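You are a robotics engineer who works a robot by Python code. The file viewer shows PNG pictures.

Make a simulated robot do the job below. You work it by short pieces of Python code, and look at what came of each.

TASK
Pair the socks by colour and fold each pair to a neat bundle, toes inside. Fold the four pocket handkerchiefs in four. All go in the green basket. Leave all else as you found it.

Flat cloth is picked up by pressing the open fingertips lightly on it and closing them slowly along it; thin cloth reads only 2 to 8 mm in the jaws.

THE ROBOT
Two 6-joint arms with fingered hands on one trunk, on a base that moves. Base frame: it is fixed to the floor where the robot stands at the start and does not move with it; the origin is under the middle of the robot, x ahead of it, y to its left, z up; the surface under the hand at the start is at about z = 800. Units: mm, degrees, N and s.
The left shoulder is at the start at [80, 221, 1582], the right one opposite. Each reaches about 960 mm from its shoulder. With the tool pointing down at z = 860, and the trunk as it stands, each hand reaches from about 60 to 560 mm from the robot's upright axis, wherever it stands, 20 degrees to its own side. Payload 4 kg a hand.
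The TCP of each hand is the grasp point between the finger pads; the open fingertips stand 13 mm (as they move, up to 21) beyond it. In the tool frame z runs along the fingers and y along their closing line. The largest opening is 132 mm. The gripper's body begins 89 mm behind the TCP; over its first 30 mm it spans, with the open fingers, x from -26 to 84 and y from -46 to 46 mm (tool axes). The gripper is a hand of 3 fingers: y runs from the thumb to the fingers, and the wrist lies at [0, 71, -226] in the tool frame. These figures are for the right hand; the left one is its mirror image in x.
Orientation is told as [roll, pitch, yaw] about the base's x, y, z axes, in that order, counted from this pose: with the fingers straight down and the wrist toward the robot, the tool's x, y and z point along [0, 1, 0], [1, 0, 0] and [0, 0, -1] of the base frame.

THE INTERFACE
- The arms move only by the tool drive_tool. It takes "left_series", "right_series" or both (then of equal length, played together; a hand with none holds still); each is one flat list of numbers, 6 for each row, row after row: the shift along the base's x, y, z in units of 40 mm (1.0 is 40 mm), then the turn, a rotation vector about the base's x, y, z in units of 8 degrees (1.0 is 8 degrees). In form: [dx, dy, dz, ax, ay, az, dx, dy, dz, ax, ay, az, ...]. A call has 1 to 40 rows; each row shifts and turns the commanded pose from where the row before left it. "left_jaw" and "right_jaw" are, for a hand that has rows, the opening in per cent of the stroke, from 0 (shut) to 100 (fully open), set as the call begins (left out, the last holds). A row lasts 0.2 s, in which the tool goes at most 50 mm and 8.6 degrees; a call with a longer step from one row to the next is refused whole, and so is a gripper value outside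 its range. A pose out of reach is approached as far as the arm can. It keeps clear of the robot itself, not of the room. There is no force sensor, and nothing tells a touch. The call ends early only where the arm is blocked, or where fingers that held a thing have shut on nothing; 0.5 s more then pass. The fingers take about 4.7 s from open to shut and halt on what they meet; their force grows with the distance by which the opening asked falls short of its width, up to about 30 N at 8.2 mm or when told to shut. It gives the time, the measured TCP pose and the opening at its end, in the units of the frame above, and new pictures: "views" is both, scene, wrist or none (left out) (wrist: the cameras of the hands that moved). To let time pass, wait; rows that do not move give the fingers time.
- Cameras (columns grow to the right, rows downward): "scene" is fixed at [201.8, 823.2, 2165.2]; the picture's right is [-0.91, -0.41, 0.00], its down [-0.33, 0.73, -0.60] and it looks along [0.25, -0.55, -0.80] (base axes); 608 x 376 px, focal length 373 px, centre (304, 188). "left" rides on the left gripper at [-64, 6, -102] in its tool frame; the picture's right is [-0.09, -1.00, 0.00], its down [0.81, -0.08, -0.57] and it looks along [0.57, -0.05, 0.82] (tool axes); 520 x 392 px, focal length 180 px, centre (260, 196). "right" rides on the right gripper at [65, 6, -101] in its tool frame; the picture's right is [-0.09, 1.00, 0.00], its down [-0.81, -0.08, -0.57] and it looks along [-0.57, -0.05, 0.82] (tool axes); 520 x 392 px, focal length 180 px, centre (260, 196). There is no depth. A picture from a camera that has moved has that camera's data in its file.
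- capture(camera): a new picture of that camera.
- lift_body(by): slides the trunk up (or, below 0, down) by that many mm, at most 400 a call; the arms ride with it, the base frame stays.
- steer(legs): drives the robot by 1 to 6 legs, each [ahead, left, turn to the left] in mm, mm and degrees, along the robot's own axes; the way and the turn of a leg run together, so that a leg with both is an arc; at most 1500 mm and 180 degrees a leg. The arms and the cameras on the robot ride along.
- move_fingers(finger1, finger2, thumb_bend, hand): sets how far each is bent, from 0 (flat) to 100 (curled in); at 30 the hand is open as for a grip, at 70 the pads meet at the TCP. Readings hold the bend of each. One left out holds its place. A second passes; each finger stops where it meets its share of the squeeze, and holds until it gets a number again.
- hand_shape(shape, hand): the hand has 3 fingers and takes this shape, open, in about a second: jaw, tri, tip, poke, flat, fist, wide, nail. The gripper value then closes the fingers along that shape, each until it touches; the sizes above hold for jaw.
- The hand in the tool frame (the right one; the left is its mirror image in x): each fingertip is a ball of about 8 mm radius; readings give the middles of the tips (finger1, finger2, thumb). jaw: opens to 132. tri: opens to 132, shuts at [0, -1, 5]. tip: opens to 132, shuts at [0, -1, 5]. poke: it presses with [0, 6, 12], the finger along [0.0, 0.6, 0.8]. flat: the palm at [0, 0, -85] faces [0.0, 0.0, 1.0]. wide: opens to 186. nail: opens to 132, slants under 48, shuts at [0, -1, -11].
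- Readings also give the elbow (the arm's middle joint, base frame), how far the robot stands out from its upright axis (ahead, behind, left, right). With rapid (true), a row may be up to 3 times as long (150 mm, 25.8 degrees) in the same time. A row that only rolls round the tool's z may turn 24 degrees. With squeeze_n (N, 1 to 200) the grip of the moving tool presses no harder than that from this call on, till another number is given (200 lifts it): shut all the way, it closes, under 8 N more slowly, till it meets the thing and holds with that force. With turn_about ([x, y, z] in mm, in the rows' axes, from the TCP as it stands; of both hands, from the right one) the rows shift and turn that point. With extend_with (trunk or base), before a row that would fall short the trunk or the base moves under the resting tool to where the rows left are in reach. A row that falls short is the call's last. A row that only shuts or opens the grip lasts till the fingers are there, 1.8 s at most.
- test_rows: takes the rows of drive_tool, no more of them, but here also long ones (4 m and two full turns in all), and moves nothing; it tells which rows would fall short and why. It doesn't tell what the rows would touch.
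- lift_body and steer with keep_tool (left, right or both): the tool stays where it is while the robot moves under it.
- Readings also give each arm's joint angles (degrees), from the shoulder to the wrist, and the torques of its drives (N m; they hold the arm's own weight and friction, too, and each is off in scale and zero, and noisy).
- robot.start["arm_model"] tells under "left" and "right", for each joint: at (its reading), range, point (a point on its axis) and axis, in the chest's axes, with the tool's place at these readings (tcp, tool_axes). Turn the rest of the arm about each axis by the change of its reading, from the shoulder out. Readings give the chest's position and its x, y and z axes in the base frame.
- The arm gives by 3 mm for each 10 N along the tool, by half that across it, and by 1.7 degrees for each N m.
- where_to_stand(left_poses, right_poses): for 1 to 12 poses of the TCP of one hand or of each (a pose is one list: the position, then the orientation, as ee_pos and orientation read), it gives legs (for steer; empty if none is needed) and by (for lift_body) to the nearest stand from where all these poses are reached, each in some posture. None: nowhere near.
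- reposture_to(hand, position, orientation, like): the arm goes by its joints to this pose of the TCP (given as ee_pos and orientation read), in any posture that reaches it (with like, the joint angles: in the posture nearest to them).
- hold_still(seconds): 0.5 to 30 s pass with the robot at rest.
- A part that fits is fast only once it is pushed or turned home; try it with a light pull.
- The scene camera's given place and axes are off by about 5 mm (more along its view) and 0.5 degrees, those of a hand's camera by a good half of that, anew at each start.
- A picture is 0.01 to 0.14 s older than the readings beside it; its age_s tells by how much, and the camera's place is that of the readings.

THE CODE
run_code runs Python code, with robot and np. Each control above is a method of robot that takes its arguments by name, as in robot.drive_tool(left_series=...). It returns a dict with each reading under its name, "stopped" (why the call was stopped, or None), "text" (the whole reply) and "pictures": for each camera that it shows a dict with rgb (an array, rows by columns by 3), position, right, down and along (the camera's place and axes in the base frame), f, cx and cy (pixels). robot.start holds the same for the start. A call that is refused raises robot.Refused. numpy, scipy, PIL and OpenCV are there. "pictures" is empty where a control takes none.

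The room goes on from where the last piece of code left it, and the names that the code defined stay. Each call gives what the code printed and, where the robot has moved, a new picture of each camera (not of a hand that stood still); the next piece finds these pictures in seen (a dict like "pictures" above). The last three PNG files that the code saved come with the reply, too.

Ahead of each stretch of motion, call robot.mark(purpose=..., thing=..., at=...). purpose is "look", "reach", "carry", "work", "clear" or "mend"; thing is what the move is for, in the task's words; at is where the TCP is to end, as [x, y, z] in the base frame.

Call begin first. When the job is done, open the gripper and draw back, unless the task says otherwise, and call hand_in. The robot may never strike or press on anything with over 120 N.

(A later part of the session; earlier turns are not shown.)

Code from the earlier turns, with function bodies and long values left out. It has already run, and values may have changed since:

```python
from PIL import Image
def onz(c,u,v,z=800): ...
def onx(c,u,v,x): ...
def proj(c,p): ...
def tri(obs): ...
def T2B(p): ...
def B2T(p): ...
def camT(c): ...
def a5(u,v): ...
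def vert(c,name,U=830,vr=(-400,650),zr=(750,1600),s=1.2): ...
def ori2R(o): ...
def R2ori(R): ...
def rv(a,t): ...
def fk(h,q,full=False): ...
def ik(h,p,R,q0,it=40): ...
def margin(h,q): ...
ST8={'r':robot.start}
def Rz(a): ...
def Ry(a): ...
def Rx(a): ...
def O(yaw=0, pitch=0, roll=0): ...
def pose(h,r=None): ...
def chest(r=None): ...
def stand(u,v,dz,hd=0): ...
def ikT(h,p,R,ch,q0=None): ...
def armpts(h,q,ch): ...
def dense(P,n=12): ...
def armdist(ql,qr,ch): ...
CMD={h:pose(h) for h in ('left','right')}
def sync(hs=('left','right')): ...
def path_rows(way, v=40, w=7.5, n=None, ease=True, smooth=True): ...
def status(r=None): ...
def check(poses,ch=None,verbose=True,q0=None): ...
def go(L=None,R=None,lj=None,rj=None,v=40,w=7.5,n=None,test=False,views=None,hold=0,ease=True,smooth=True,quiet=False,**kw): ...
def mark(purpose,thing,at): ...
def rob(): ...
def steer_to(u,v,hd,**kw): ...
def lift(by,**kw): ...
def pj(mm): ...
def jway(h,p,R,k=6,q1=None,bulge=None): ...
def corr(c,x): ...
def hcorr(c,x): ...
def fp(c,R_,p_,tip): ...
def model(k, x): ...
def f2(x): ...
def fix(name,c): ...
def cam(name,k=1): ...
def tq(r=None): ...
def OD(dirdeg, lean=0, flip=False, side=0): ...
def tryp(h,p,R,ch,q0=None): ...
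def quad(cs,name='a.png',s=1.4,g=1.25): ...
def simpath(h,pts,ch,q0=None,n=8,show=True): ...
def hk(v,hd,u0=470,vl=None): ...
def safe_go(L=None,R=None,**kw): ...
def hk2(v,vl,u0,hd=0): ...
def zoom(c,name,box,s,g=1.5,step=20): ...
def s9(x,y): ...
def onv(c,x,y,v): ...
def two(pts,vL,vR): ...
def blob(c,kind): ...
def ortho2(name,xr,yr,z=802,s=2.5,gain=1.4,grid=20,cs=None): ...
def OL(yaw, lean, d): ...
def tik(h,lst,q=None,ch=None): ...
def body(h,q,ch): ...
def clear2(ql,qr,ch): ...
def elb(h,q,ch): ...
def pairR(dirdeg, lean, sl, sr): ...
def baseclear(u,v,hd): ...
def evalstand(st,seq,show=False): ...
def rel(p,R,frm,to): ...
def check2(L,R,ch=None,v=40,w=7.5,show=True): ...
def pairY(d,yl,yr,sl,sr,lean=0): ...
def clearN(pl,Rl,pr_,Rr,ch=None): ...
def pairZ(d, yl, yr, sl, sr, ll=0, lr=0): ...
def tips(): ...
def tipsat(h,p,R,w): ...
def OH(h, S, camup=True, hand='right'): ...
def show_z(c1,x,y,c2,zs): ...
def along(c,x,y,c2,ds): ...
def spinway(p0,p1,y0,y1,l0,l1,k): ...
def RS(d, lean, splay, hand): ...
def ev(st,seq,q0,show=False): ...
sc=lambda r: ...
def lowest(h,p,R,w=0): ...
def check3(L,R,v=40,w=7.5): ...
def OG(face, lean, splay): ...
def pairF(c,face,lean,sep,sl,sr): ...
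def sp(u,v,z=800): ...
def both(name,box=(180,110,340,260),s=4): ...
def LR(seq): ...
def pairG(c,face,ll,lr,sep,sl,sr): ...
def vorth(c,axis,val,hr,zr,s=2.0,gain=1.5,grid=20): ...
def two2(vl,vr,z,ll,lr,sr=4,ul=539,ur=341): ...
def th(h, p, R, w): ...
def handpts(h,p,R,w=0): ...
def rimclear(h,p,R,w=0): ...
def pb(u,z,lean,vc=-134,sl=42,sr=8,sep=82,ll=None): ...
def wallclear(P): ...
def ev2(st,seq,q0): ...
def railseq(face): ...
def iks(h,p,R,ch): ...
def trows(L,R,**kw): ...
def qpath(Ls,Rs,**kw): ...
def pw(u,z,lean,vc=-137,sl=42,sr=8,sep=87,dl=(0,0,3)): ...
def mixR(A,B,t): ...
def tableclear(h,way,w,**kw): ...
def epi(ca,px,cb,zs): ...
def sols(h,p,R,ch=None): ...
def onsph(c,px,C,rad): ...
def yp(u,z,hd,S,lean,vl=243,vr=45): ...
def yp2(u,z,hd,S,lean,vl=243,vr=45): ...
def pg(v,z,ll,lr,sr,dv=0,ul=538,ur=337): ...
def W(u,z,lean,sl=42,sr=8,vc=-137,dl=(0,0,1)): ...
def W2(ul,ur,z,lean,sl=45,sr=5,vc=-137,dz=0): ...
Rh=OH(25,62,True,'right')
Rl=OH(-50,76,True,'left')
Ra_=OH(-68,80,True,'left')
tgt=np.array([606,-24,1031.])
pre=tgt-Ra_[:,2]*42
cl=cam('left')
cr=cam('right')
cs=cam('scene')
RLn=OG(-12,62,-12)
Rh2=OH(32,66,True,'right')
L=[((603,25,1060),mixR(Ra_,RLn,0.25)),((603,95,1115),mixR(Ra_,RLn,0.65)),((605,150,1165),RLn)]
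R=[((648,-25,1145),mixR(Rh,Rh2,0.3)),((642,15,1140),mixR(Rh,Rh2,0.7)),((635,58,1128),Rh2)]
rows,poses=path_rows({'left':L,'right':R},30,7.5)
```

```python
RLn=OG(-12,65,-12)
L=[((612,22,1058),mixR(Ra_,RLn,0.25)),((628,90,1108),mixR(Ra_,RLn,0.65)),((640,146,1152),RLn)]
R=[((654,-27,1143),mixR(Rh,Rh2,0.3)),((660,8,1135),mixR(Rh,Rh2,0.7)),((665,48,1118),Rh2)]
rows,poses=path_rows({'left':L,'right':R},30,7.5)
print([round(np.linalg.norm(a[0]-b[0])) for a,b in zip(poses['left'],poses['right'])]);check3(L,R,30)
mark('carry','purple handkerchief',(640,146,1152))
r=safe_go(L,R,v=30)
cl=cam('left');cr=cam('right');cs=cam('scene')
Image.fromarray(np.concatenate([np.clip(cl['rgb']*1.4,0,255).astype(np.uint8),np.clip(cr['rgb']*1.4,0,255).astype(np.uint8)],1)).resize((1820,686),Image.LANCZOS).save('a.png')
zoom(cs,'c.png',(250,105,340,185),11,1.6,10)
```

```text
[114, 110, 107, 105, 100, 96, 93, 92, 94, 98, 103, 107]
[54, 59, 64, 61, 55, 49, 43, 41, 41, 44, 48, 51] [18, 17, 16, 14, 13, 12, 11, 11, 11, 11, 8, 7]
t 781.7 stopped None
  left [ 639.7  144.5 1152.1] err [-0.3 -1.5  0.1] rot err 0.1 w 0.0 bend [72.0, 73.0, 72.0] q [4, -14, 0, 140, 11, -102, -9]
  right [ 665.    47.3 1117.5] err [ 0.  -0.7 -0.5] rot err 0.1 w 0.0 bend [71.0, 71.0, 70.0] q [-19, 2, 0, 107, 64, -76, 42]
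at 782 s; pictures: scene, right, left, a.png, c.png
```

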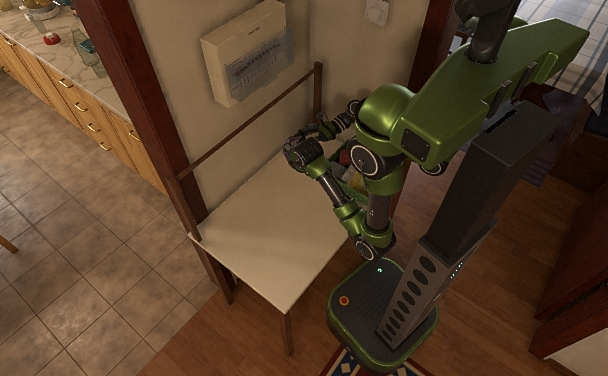

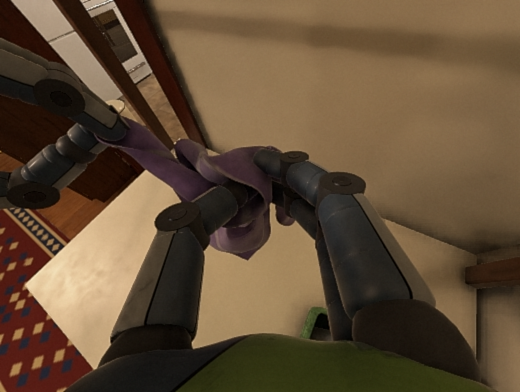

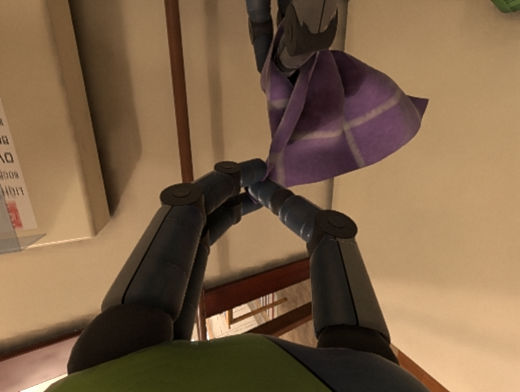

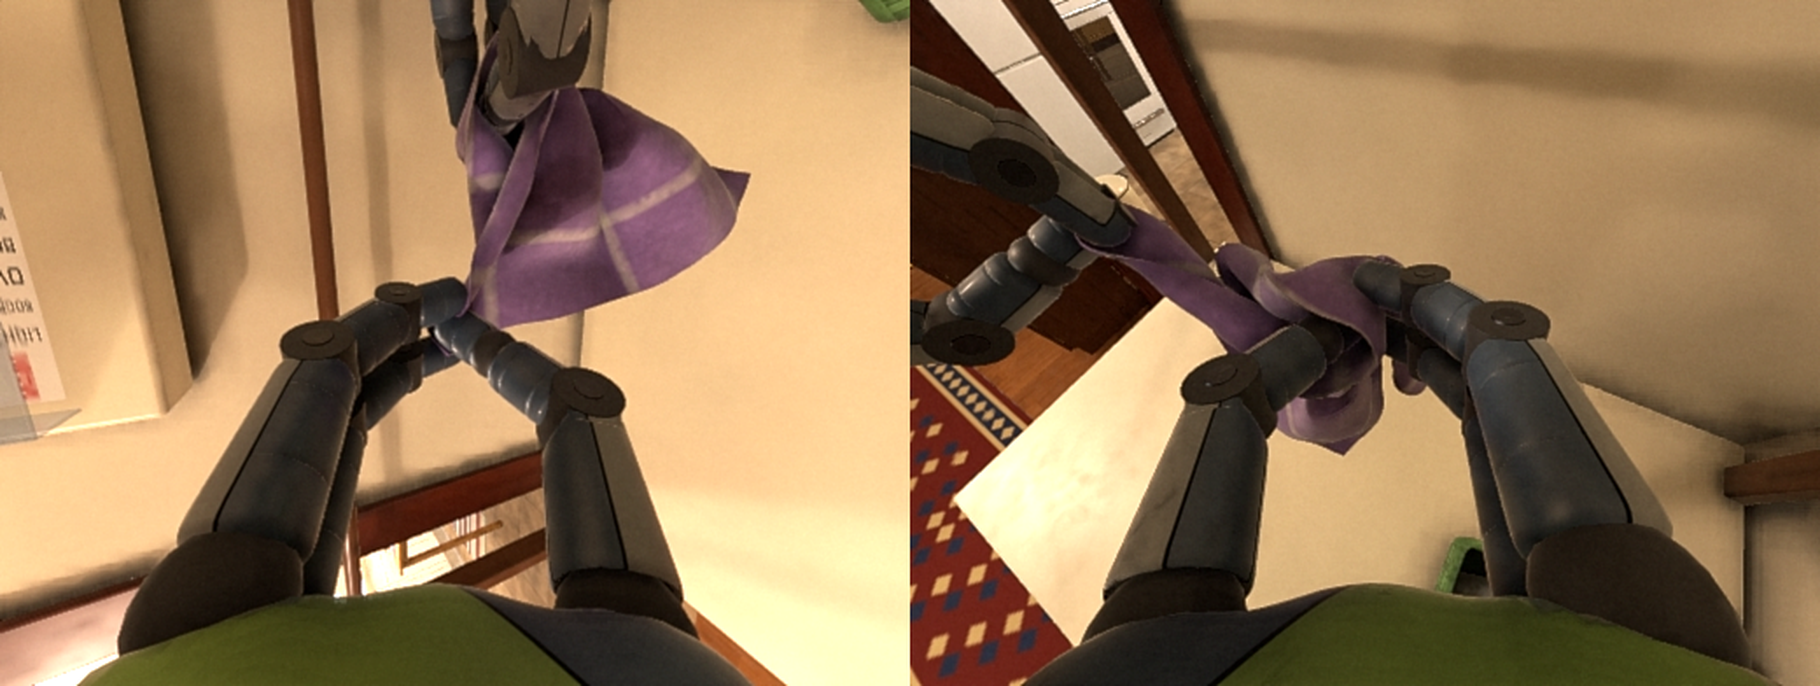

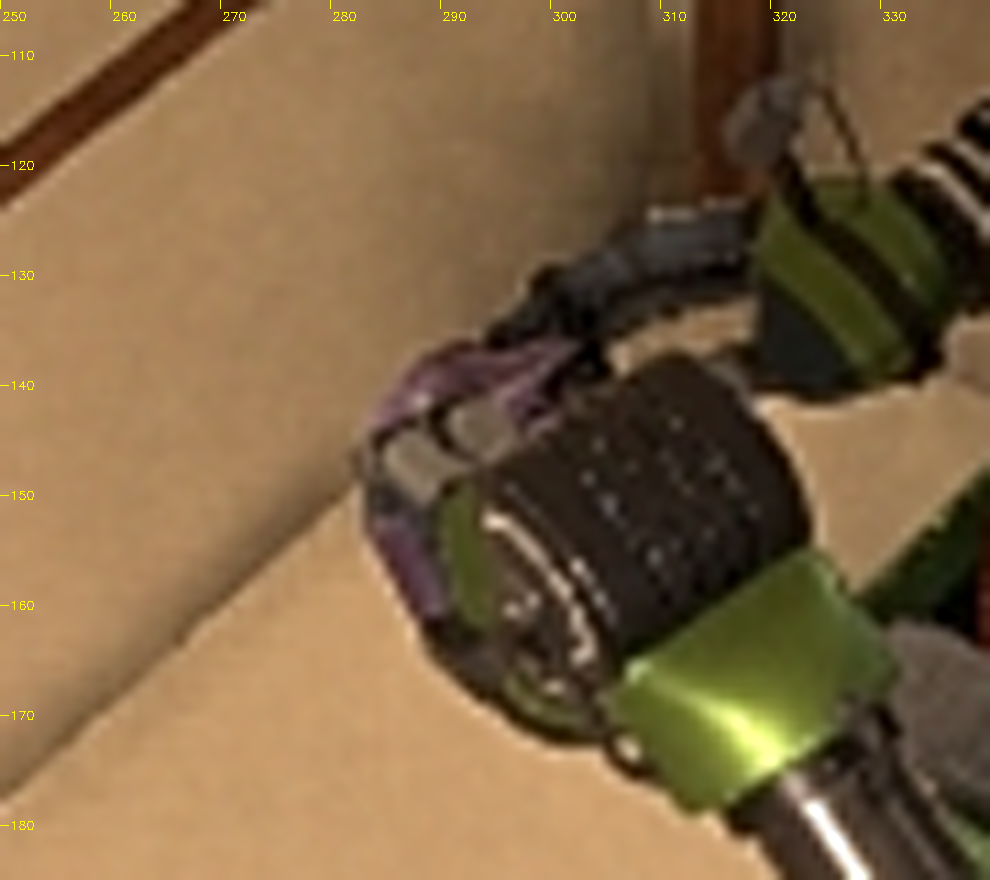

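```python
mark('clear','purple handkerchief',(585,10,960))
r=go(None,[((662,46,1119),Rh2)],rj=28,n=1,hold=3,quiet=True)
Rv=OH(50,80,True,'right')
R=[((630,22,1122),Rh2),((600,0,1080),OH(42,74,True,'right')),((580,10,985),Rv)]
check3([CMD['left']]*3,R,26)
r=safe_go(None,R,v=26,hold=4)
cl=cam('left');cr=cam('right');cs=cam('scene')
Image.fromarray(np.concatenate([np.clip(cl['rgb']*1.4,0,255).astype(np.uint8),np.clip(cr['rgb']*1.4,0,255).astype(np.uint8)],1)).resize((1820,686),Image.LANCZOS).save('a.png')
zoom(cs,'c.png',(250,115,340,215),10,1.6,10);B0=cr
```

```text
[64, 81, 95, 117, 134, 144, 156, 169, 176] [7, 7, 7, 7, 7, 7, 7, 7, 7]
t 786.0 stopped None
  left [ 639.4  144.7 1151.9] err [-0.6 -1.3 -0.1] rot err 0.1 w 0.0 bend [72.0, 73.0, 72.0] q [4, -14, 0, 140, 11, -102, -9]
  right [580.    9.7 984.4] err [-0.  -0.3 -0.6] rot err 0.3 w 38.8 bend [59.0, 59.0, 58.0] q [-6, -3, 0, 80, 81, -94, -7]
at 788 s; pictures: scene, right, a.png, c.png
```

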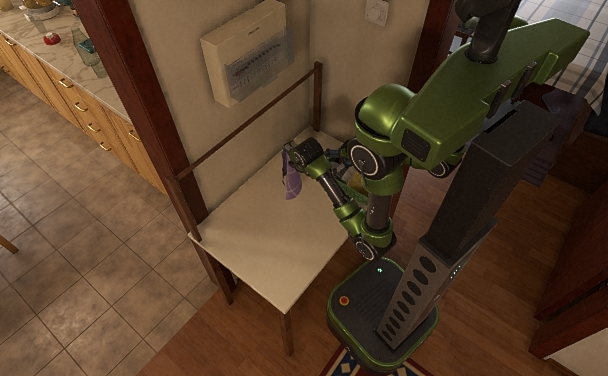

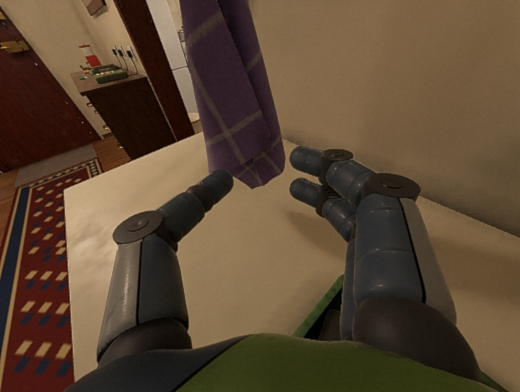

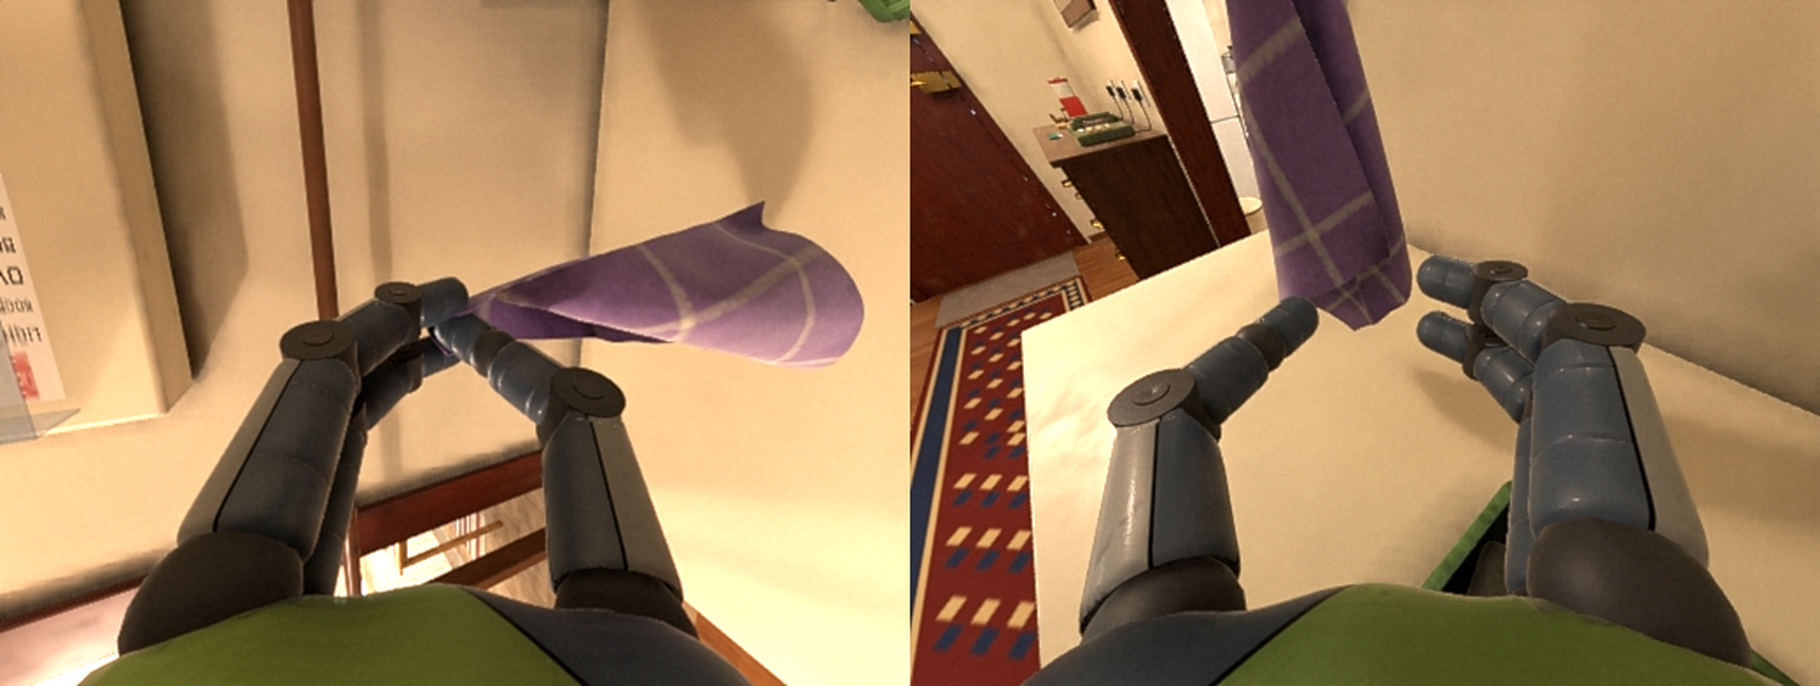

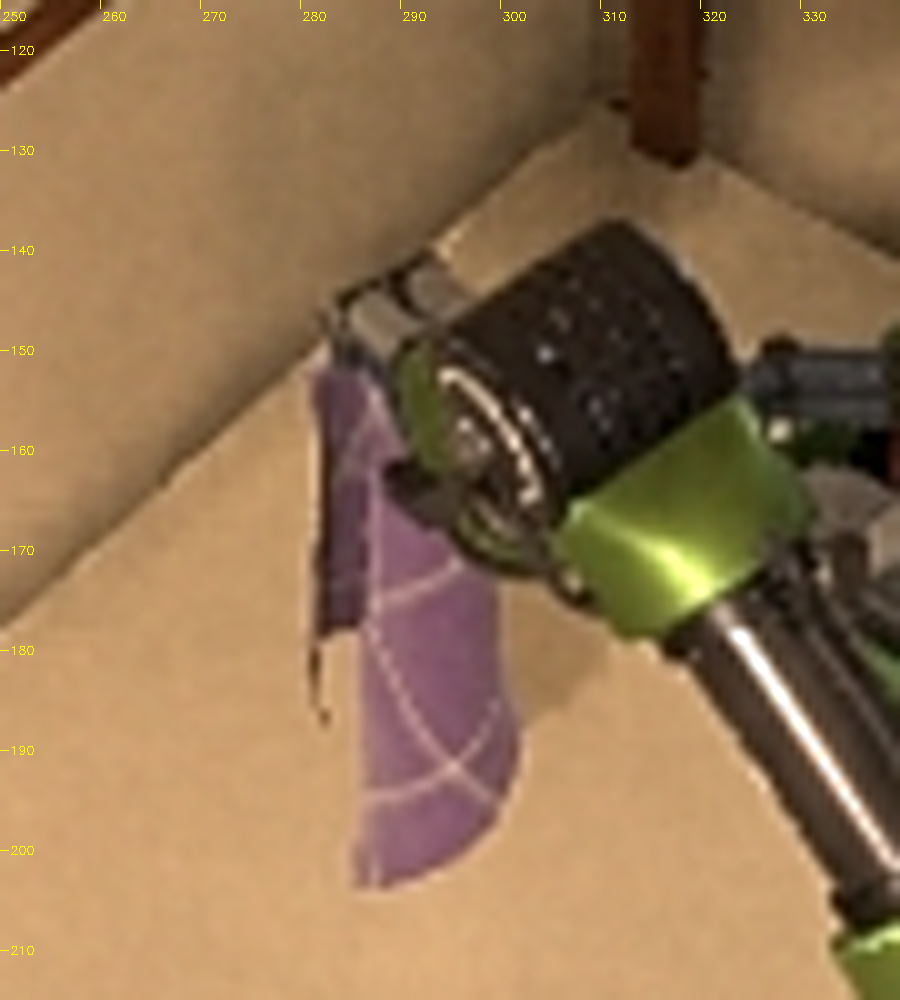

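```python
cl=cam('left',4);cr=cam('right',4);cs=cam('scene',4)
zoom(cl,'a.png',(250,100,510,230),6,1.8,20)
zoom(cr,'b.png',(160,0,310,200),6,2.4,10)
zoom(cs,'c.png',(270,140,315,210),14,1.6,5);B0=cr
```

```text
at 794 s; pictures: a.png, b.png, c.png
```

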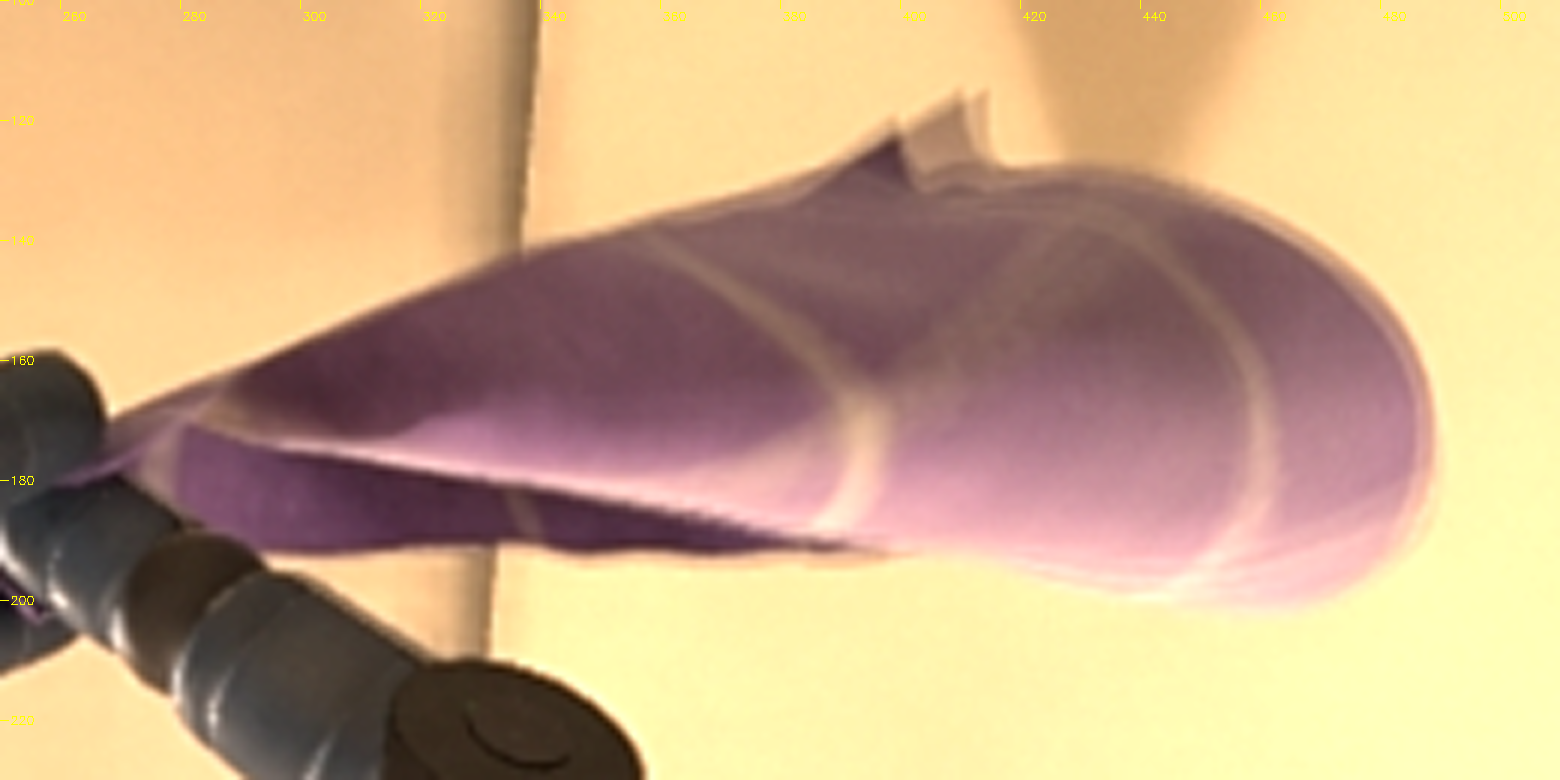

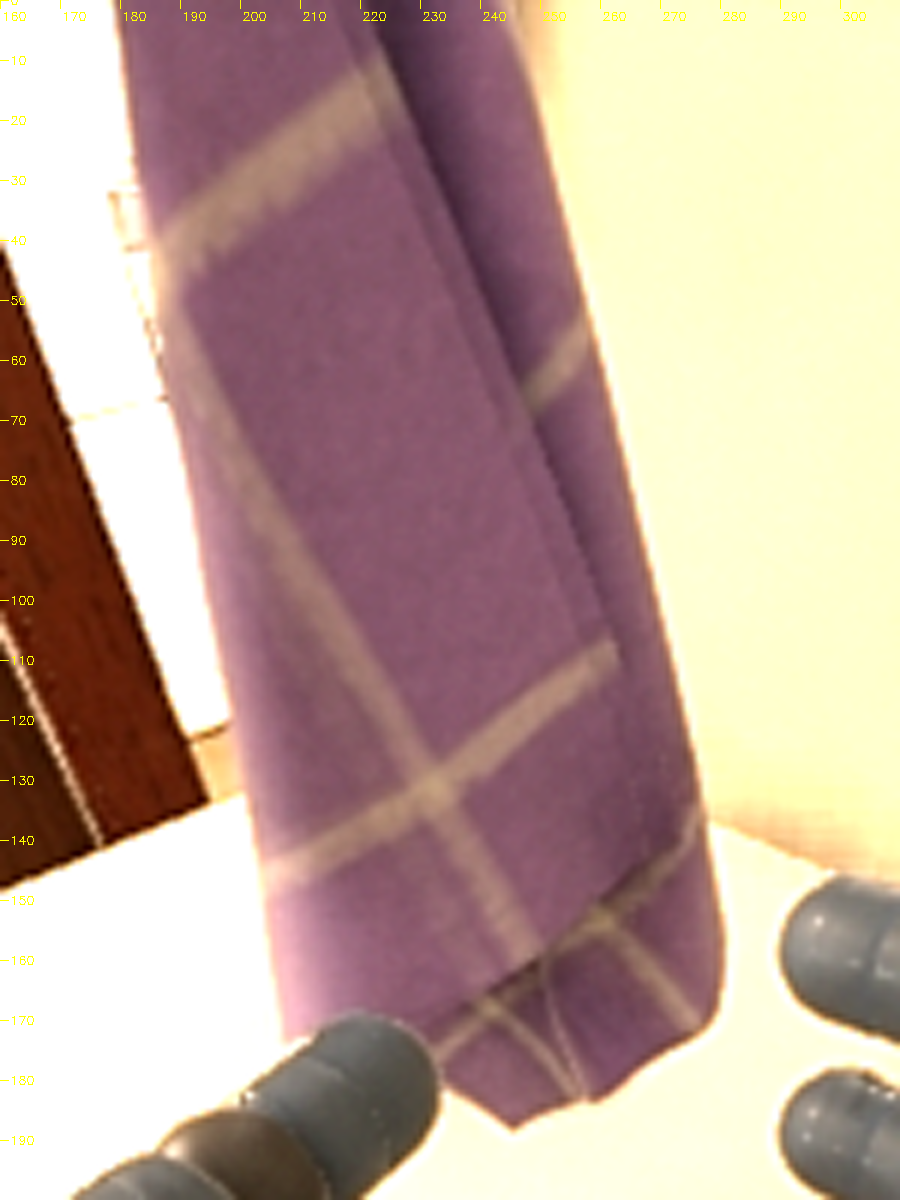

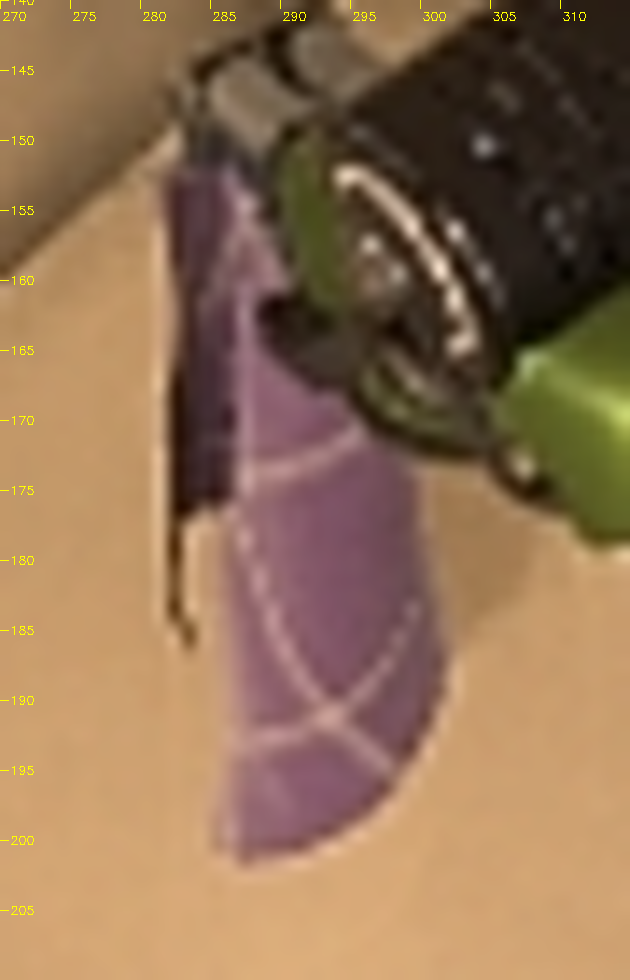

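```python
r=robot.hold_still(seconds=3);ST8['r']=r
cl=cam('left');cr=cam('right');cs=cam('scene',2)
zoom(cl,'a.png',(250,100,510,230),6,1.8,20)
zoom(cr,'b.png',(160,0,310,200),6,2.4,10)
zoom(cs,'c.png',(270,140,315,210),14,1.6,5);B0=cr
```

```text
at 797 s; pictures: scene, a.png, b.png, c.png
```

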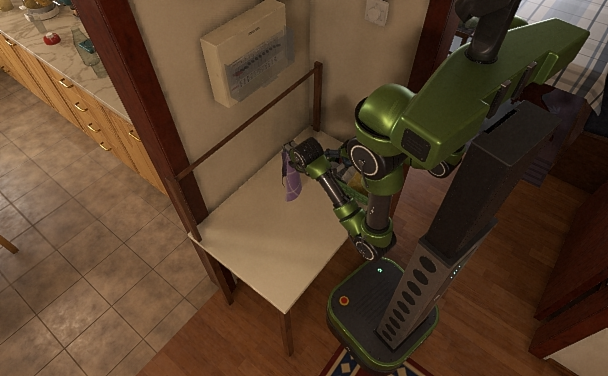

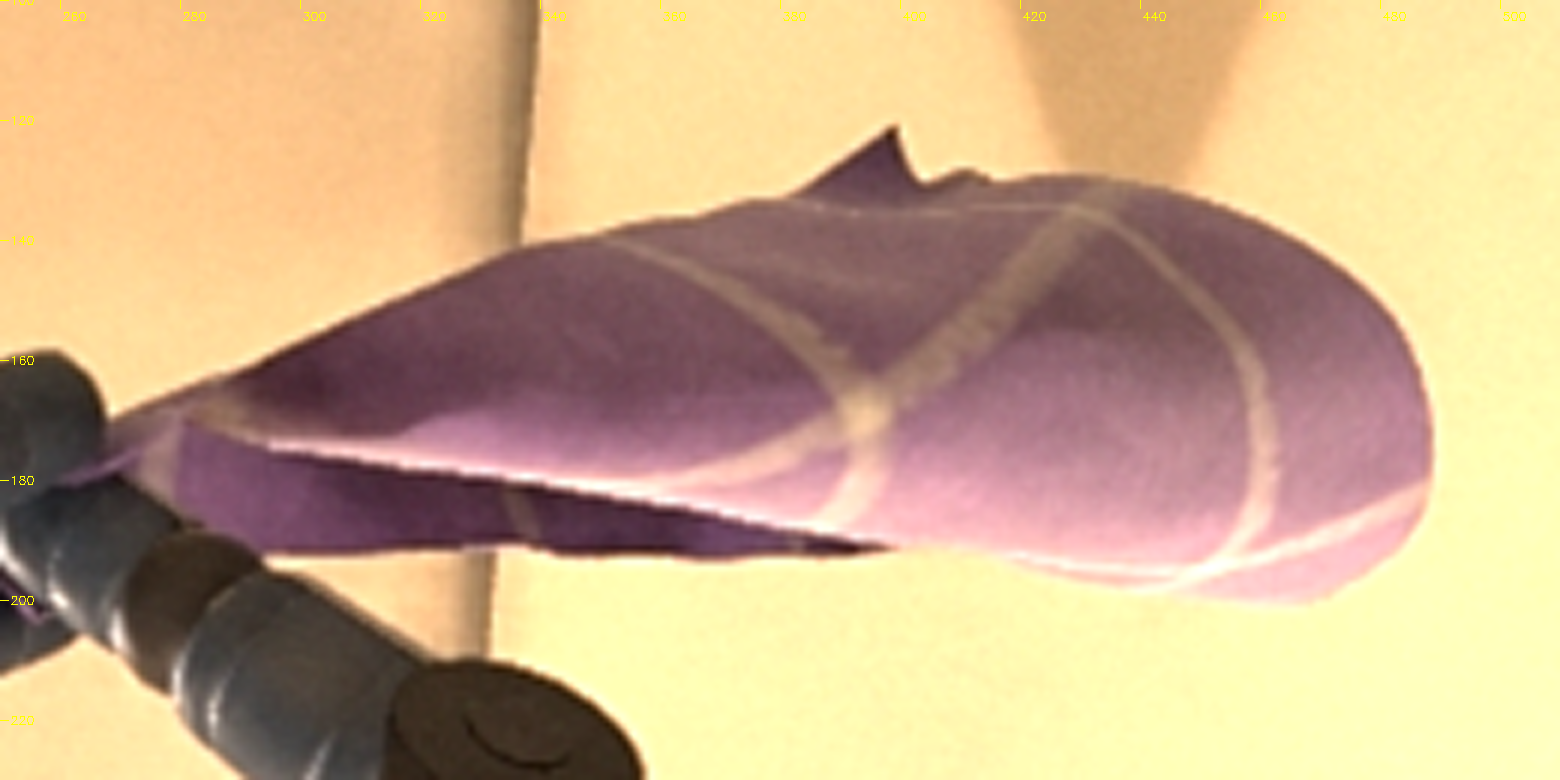

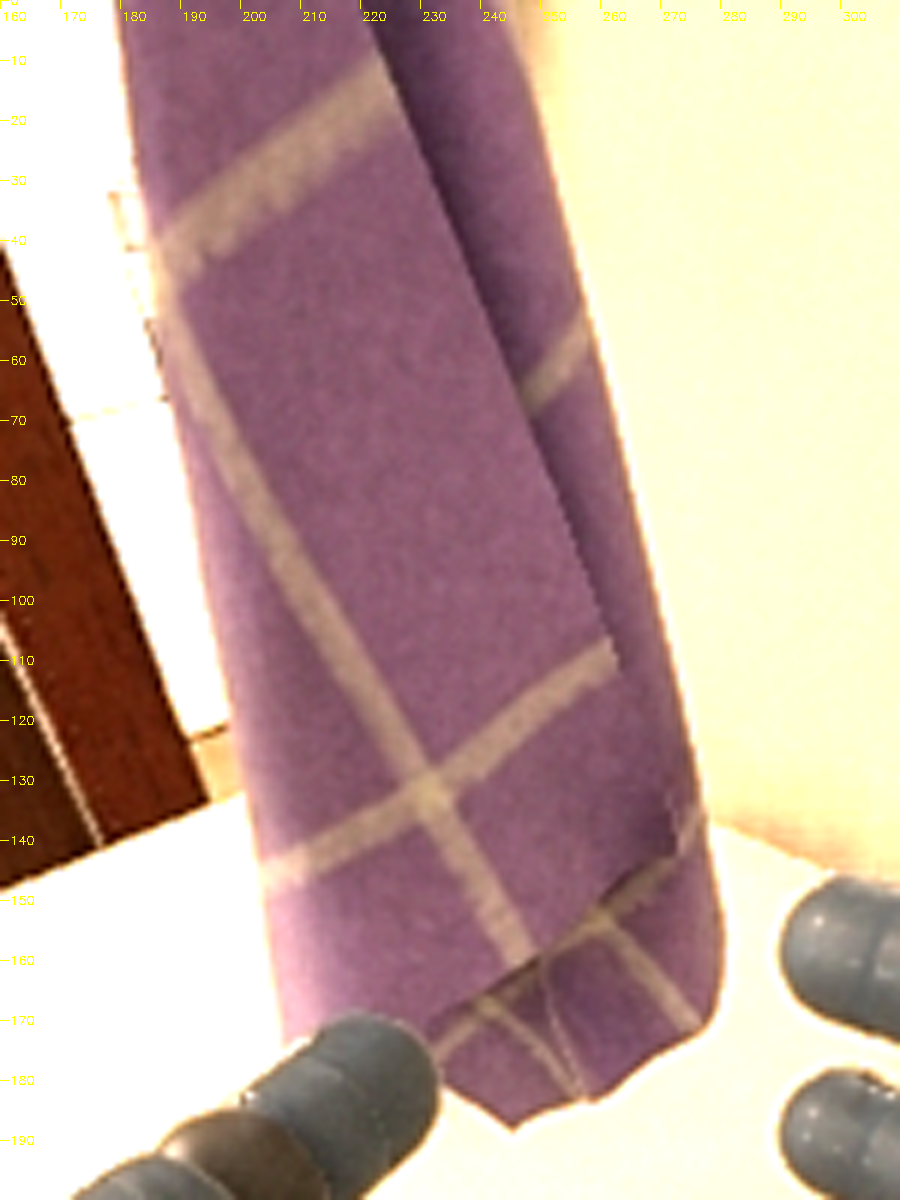

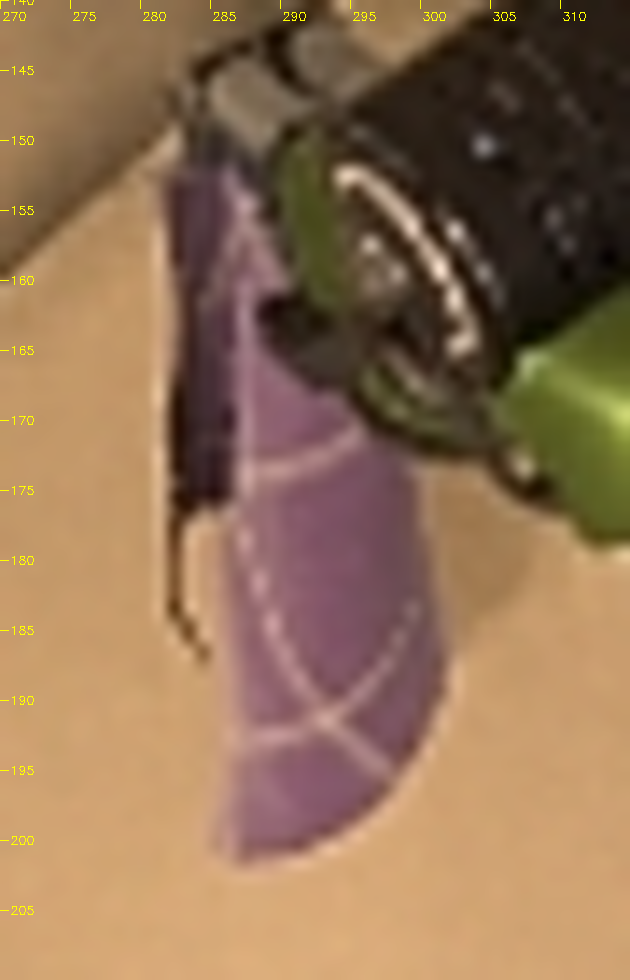

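```python
print('B',tri([(cl,399,121),(cr,273,141.5)]))
print('B cross',tri([(cl,430,134),(cr,232,132),(cs,299.5,183)]))
print('B line@edge',tri([(cl,381,133),(cr,262,109)]))
print('B line@bottom',tri([(cl,437,129.5),(cr,247,160.5)]))
print('cross2',tri([(cl,394,167),(cr,188,44)]))
print('cross3',tri([(cl,459,172),(cs,293.3,191.2)]))
print('cross2s',tri([(cl,394,167),(cs,287,174)]))
print('D',tri([(cl,400,191),(cs,284.7,187)]))
print('bottom',tri([(cs,286,201.5),(cr,245.5,188)]))
print('edge115',tri([(cl,340,141),(cr,223,15)]))
```

```text
B (array([658.98567361,  83.59065981, 953.70270413]), [np.float64(1.5300291780823816), np.float64(1.530029178082514)])
B cross (array([617.4685216 , 112.76067714, 962.38959601]), [np.float64(10.547522929073544), np.float64(11.496420783478374), np.float64(18.296556409677827)])
B line@edge (array([658.16940833,  98.62485937, 987.90016879]), [np.float64(2.0628854535016297), np.float64(2.0628854535016994)])
B line@bottom (array([627.13075249,  96.59196294, 938.01804623]), [np.float64(0.6297110187506987), np.float64(0.6297110187506708)])
cross2 (array([ 608.53299635,  131.68953204, 1049.7440115 ]), [np.float64(2.6978034189840097), np.float64(2.6978034189844)])
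cross3 (array([616.04617118, 144.68770293, 907.11576586]), [np.float64(5.152782307594161), np.float64(5.152782307594265)])
cross2s (array([650.39501351, 137.20229816, 981.64025501]), [np.float64(8.59503484706521), np.float64(8.59503484706515)])
D (array([648.64497942, 168.69396223, 940.26736506]), [np.float64(1.8615668707149988), np.float64(1.8615668707148936)])
bottom (array([653.2375841 , 163.74553374, 829.17427843]), [np.float64(3.492145711038737), np.float64(3.492145711039055)])
edge115 (array([ 641.06543329,  112.27148764, 1066.47297475]), [np.float64(1.895306349553747), np.float64(1.8953063495536495)])
at 797 s; pictures: none, as the robot has not moved
```

```python
FS=(-50,221,-18);cur=rob()
c0,Rc=chest()
chF=(rel(c0,np.eye(3),cur,FS)[0],Rz(FS[2]-cur[2])@Rc);print(chF)
for p,R_ in [((535,160,1150),OG(-80,68,-10)),((535,160,1150),OG(-75,68,-12)),((560,150,1150),OG(-80,66,-12)),((560,120,1150),OG(-80,66,-12))]:
    s=sols('left',p,R_,chF);print(p,[(np.round(q).astype(int).tolist(),round(margin('left',q))) for q in s])
for hd in(40,50,60):
  for p in[(488,117,960),(513,107,960),(513,77,960)]:
    s=sols('right',p,OH(hd,72,True,'right'),chF);print(hd,p,[(np.round(q).astype(int).tolist(),round(margin('right',q))) for q in s])
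print(rel(*CMD['left'],cur,FS)[0],rel(*CMD['right'],cur,FS)[0])
```

```text
(array([ -38.02492786,  209.88615065, 1513.2       ]), array([[ 0.95045802,  0.31092542,  0.00560456],
       [-0.31082629,  0.95047125, -0.0087355 ],
       [-0.008     ,  0.0065    ,  0.9999    ]]))
(535, 160, 1150) []
(535, 160, 1150) [([9, 13, 0, 109, 32, -115, -60], 0)]
(560, 150, 1150) []
(560, 120, 1150) [([4, 20, 0, 99, 29, -114, -62], 1)]
40 (488, 117, 960) [([-8, 7, 0, 71, 77, -88, -1], 27)]
40 (513, 107, 960) [([-8, 11, 0, 65, 77, -88, -3], 27)]
40 (513, 77, 960) [([-4, 12, 0, 63, 76, -92, -4], 23)]
50 (488, 117, 960) [([-7, 13, 0, 62, 74, -98, -6], 17)]
50 (513, 107, 960) [([-6, 19, 0, 54, 73, -98, -8], 17)]
50 (513, 77, 960) [([-3, 20, 0, 52, 72, -101, -10], 14)]
60 (488, 117, 960) [([-6, 21, 0, 50, 69, -107, -13], 8)]
60 (513, 107, 960) [([-6, 28, 0, 40, 68, -106, -17], 9)]
60 (513, 77, 960) [([-3, 30, 0, 36, 66, -108, -20], 7)]
[ 491.44707904  239.74425236 1152.        ] [417.33488869 110.89013624 985.        ]
at 797 s; pictures: none, as the robot has not moved
```

```python
mark('carry','purple handkerchief',(540,160,1150))
r=steer_to(*FS)
RL2=OG(-68,70,-12);Rv2=OH(54,76,True,'right')
L=[((515,205,1152),mixR(CMD['left'][1],RL2,0.5)),((540,160,1150),RL2)]
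R=[((425,65,985),mixR(CMD['right'][1],Rv2,0.5)),((450,30,980),Rv2)]
check3(L,R,18,5)
r=safe_go(L,R,v=18,w=5,hold=10)
cl=cam('left');cr=cam('right');cs=cam('scene')
zoom(cl,'a.png',(250,80,510,230),6,1.8,20)
zoom(cr,'b.png',(140,0,340,230),5,2.2,10)
zoom(cs,'c.png',(260,140,370,240),9,1.6,10);B0=cr
```

```text
robot [-49.5 222.  -18.2]
t 798.8 stopped None
  left [ 491.9  240.5 1151.9] err [0. 0. 0.] rot err 0.0 w 0.0 bend [73.0, 73.0, 72.0] q [4, -14, 0, 140, 11, -101, -9]
  right [418.3 112.2 984.8] err [0. 0. 0.] rot err 0.0 w 38.8 bend [59.0, 59.0, 58.0] q [-6, -3, 0, 80, 81, -94, -7]
[178, 183, 188, 192, 195, 196, 196, 196, 196, 195, 193, 192] [8, 9, 11, 11, 9, 7, 5, 4, 3, 2, 1, 1]
t 804.1 stopped None
  left [ 539.3  158.8 1149.9] err [-0.7 -1.2 -0.1] rot err 0.3 w 0.0 bend [73.0, 73.0, 72.0] q [11, 9, 0, 112, 33, -111, -56]
  right [449.4  28.4 980.3] err [-0.6 -1.6  0.3] rot err 0.2 w 38.8 bend [59.0, 59.0, 58.0] q [4, 13, 0, 64, 72, -113, -11]
at 805 s; pictures: scene, right, left, a.png, b.png, c.png
```

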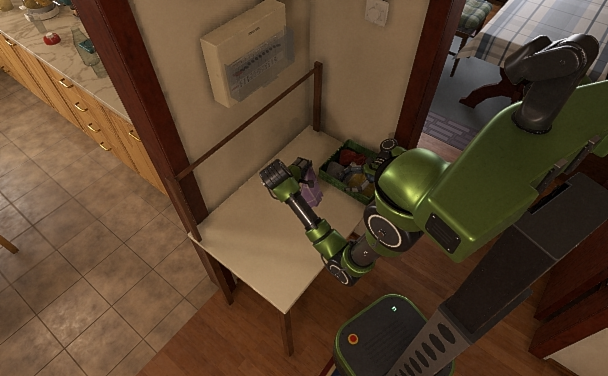

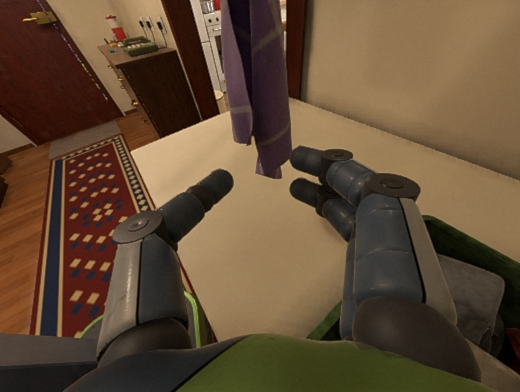

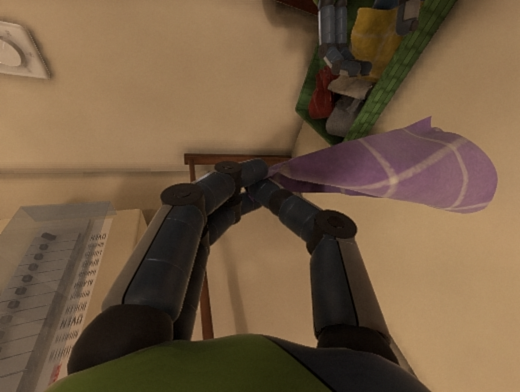

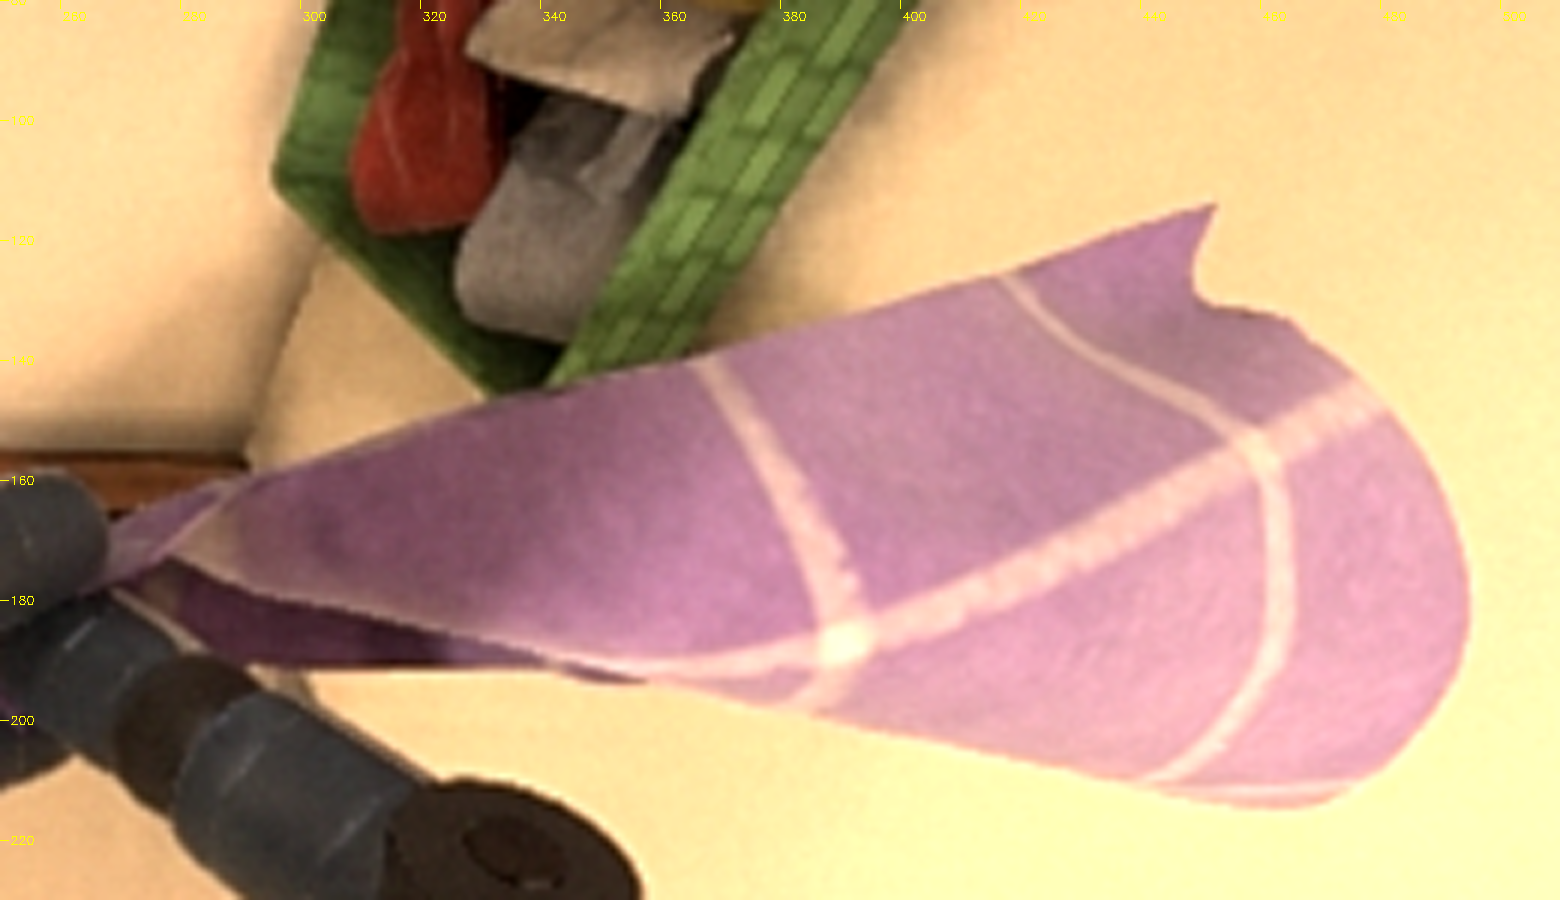

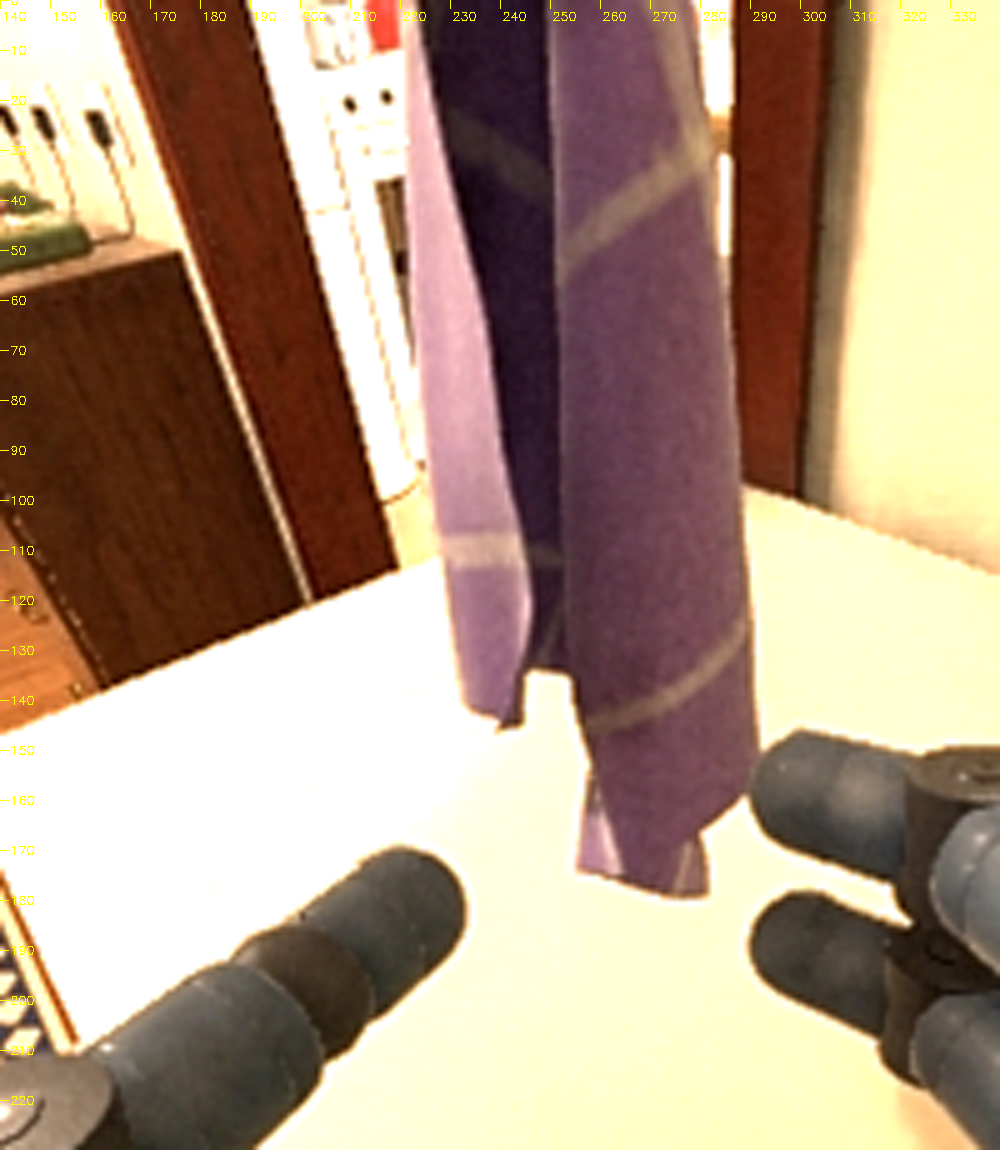

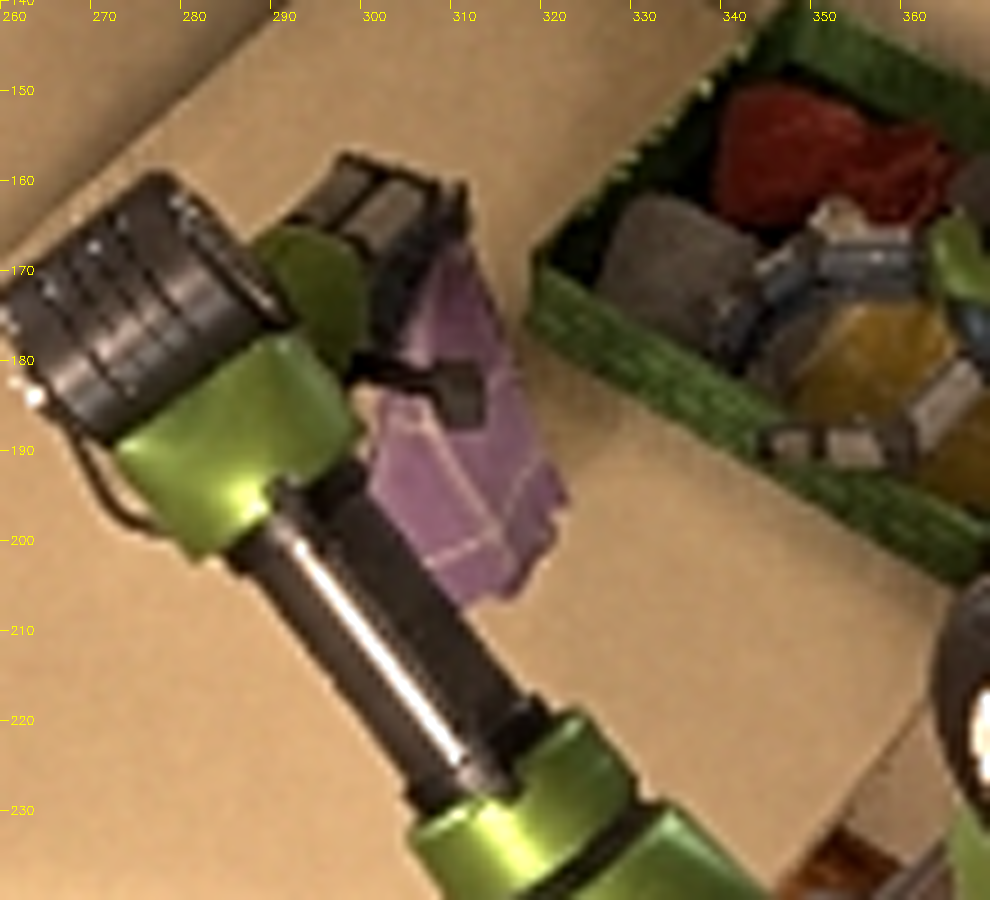

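```python
print('B',tri([(cl,452.5,114),(cr,239.5,146),(cs,323.3,196)]))
print('line@edge',tri([(cl,418,126),(cr,244,110),(cs,320,191)]))
print('line@bottom',tri([(cl,479,146),(cr,233,141.5),(cs,318,205)]))
print('cross',tri([(cl,460,155),(cr,228,110),(cs,314.5,200)]))
import time
ims=[]
for i in range(3):
    a=cam('left');b=cam('right')
    ims.append(np.concatenate([a['rgb'][90:200,390:510],b['rgb'][80:190,200:320]],1))
Image.fromarray(np.clip(np.concatenate(ims,0)*1.9,0,255).astype(np.uint8)).resize((960,1320),Image.LANCZOS).save('a.png')
```

```text
B (array([485.02392998, 122.32806234, 948.40208933]), [np.float64(9.459833108076054), np.float64(2.051710112999897), np.float64(9.271348350731959)])
line@edge (array([499.54520456, 125.61925151, 981.62953396]), [np.float64(5.7410842286900365), np.float64(1.7338400671557963), np.float64(4.293795819003027)])
line@bottom (array([492.69026132, 157.23448232, 932.28154205]), [np.float64(6.238100179412947), np.float64(1.9861997285400157), np.float64(6.7287190936497865)])
cross (array([500.59723012, 166.13824958, 969.42488144]), [np.float64(4.0723584757738385), np.float64(1.4679655494359558), np.float64(4.012877138440972)])
at 805 s; pictures: a.png
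```

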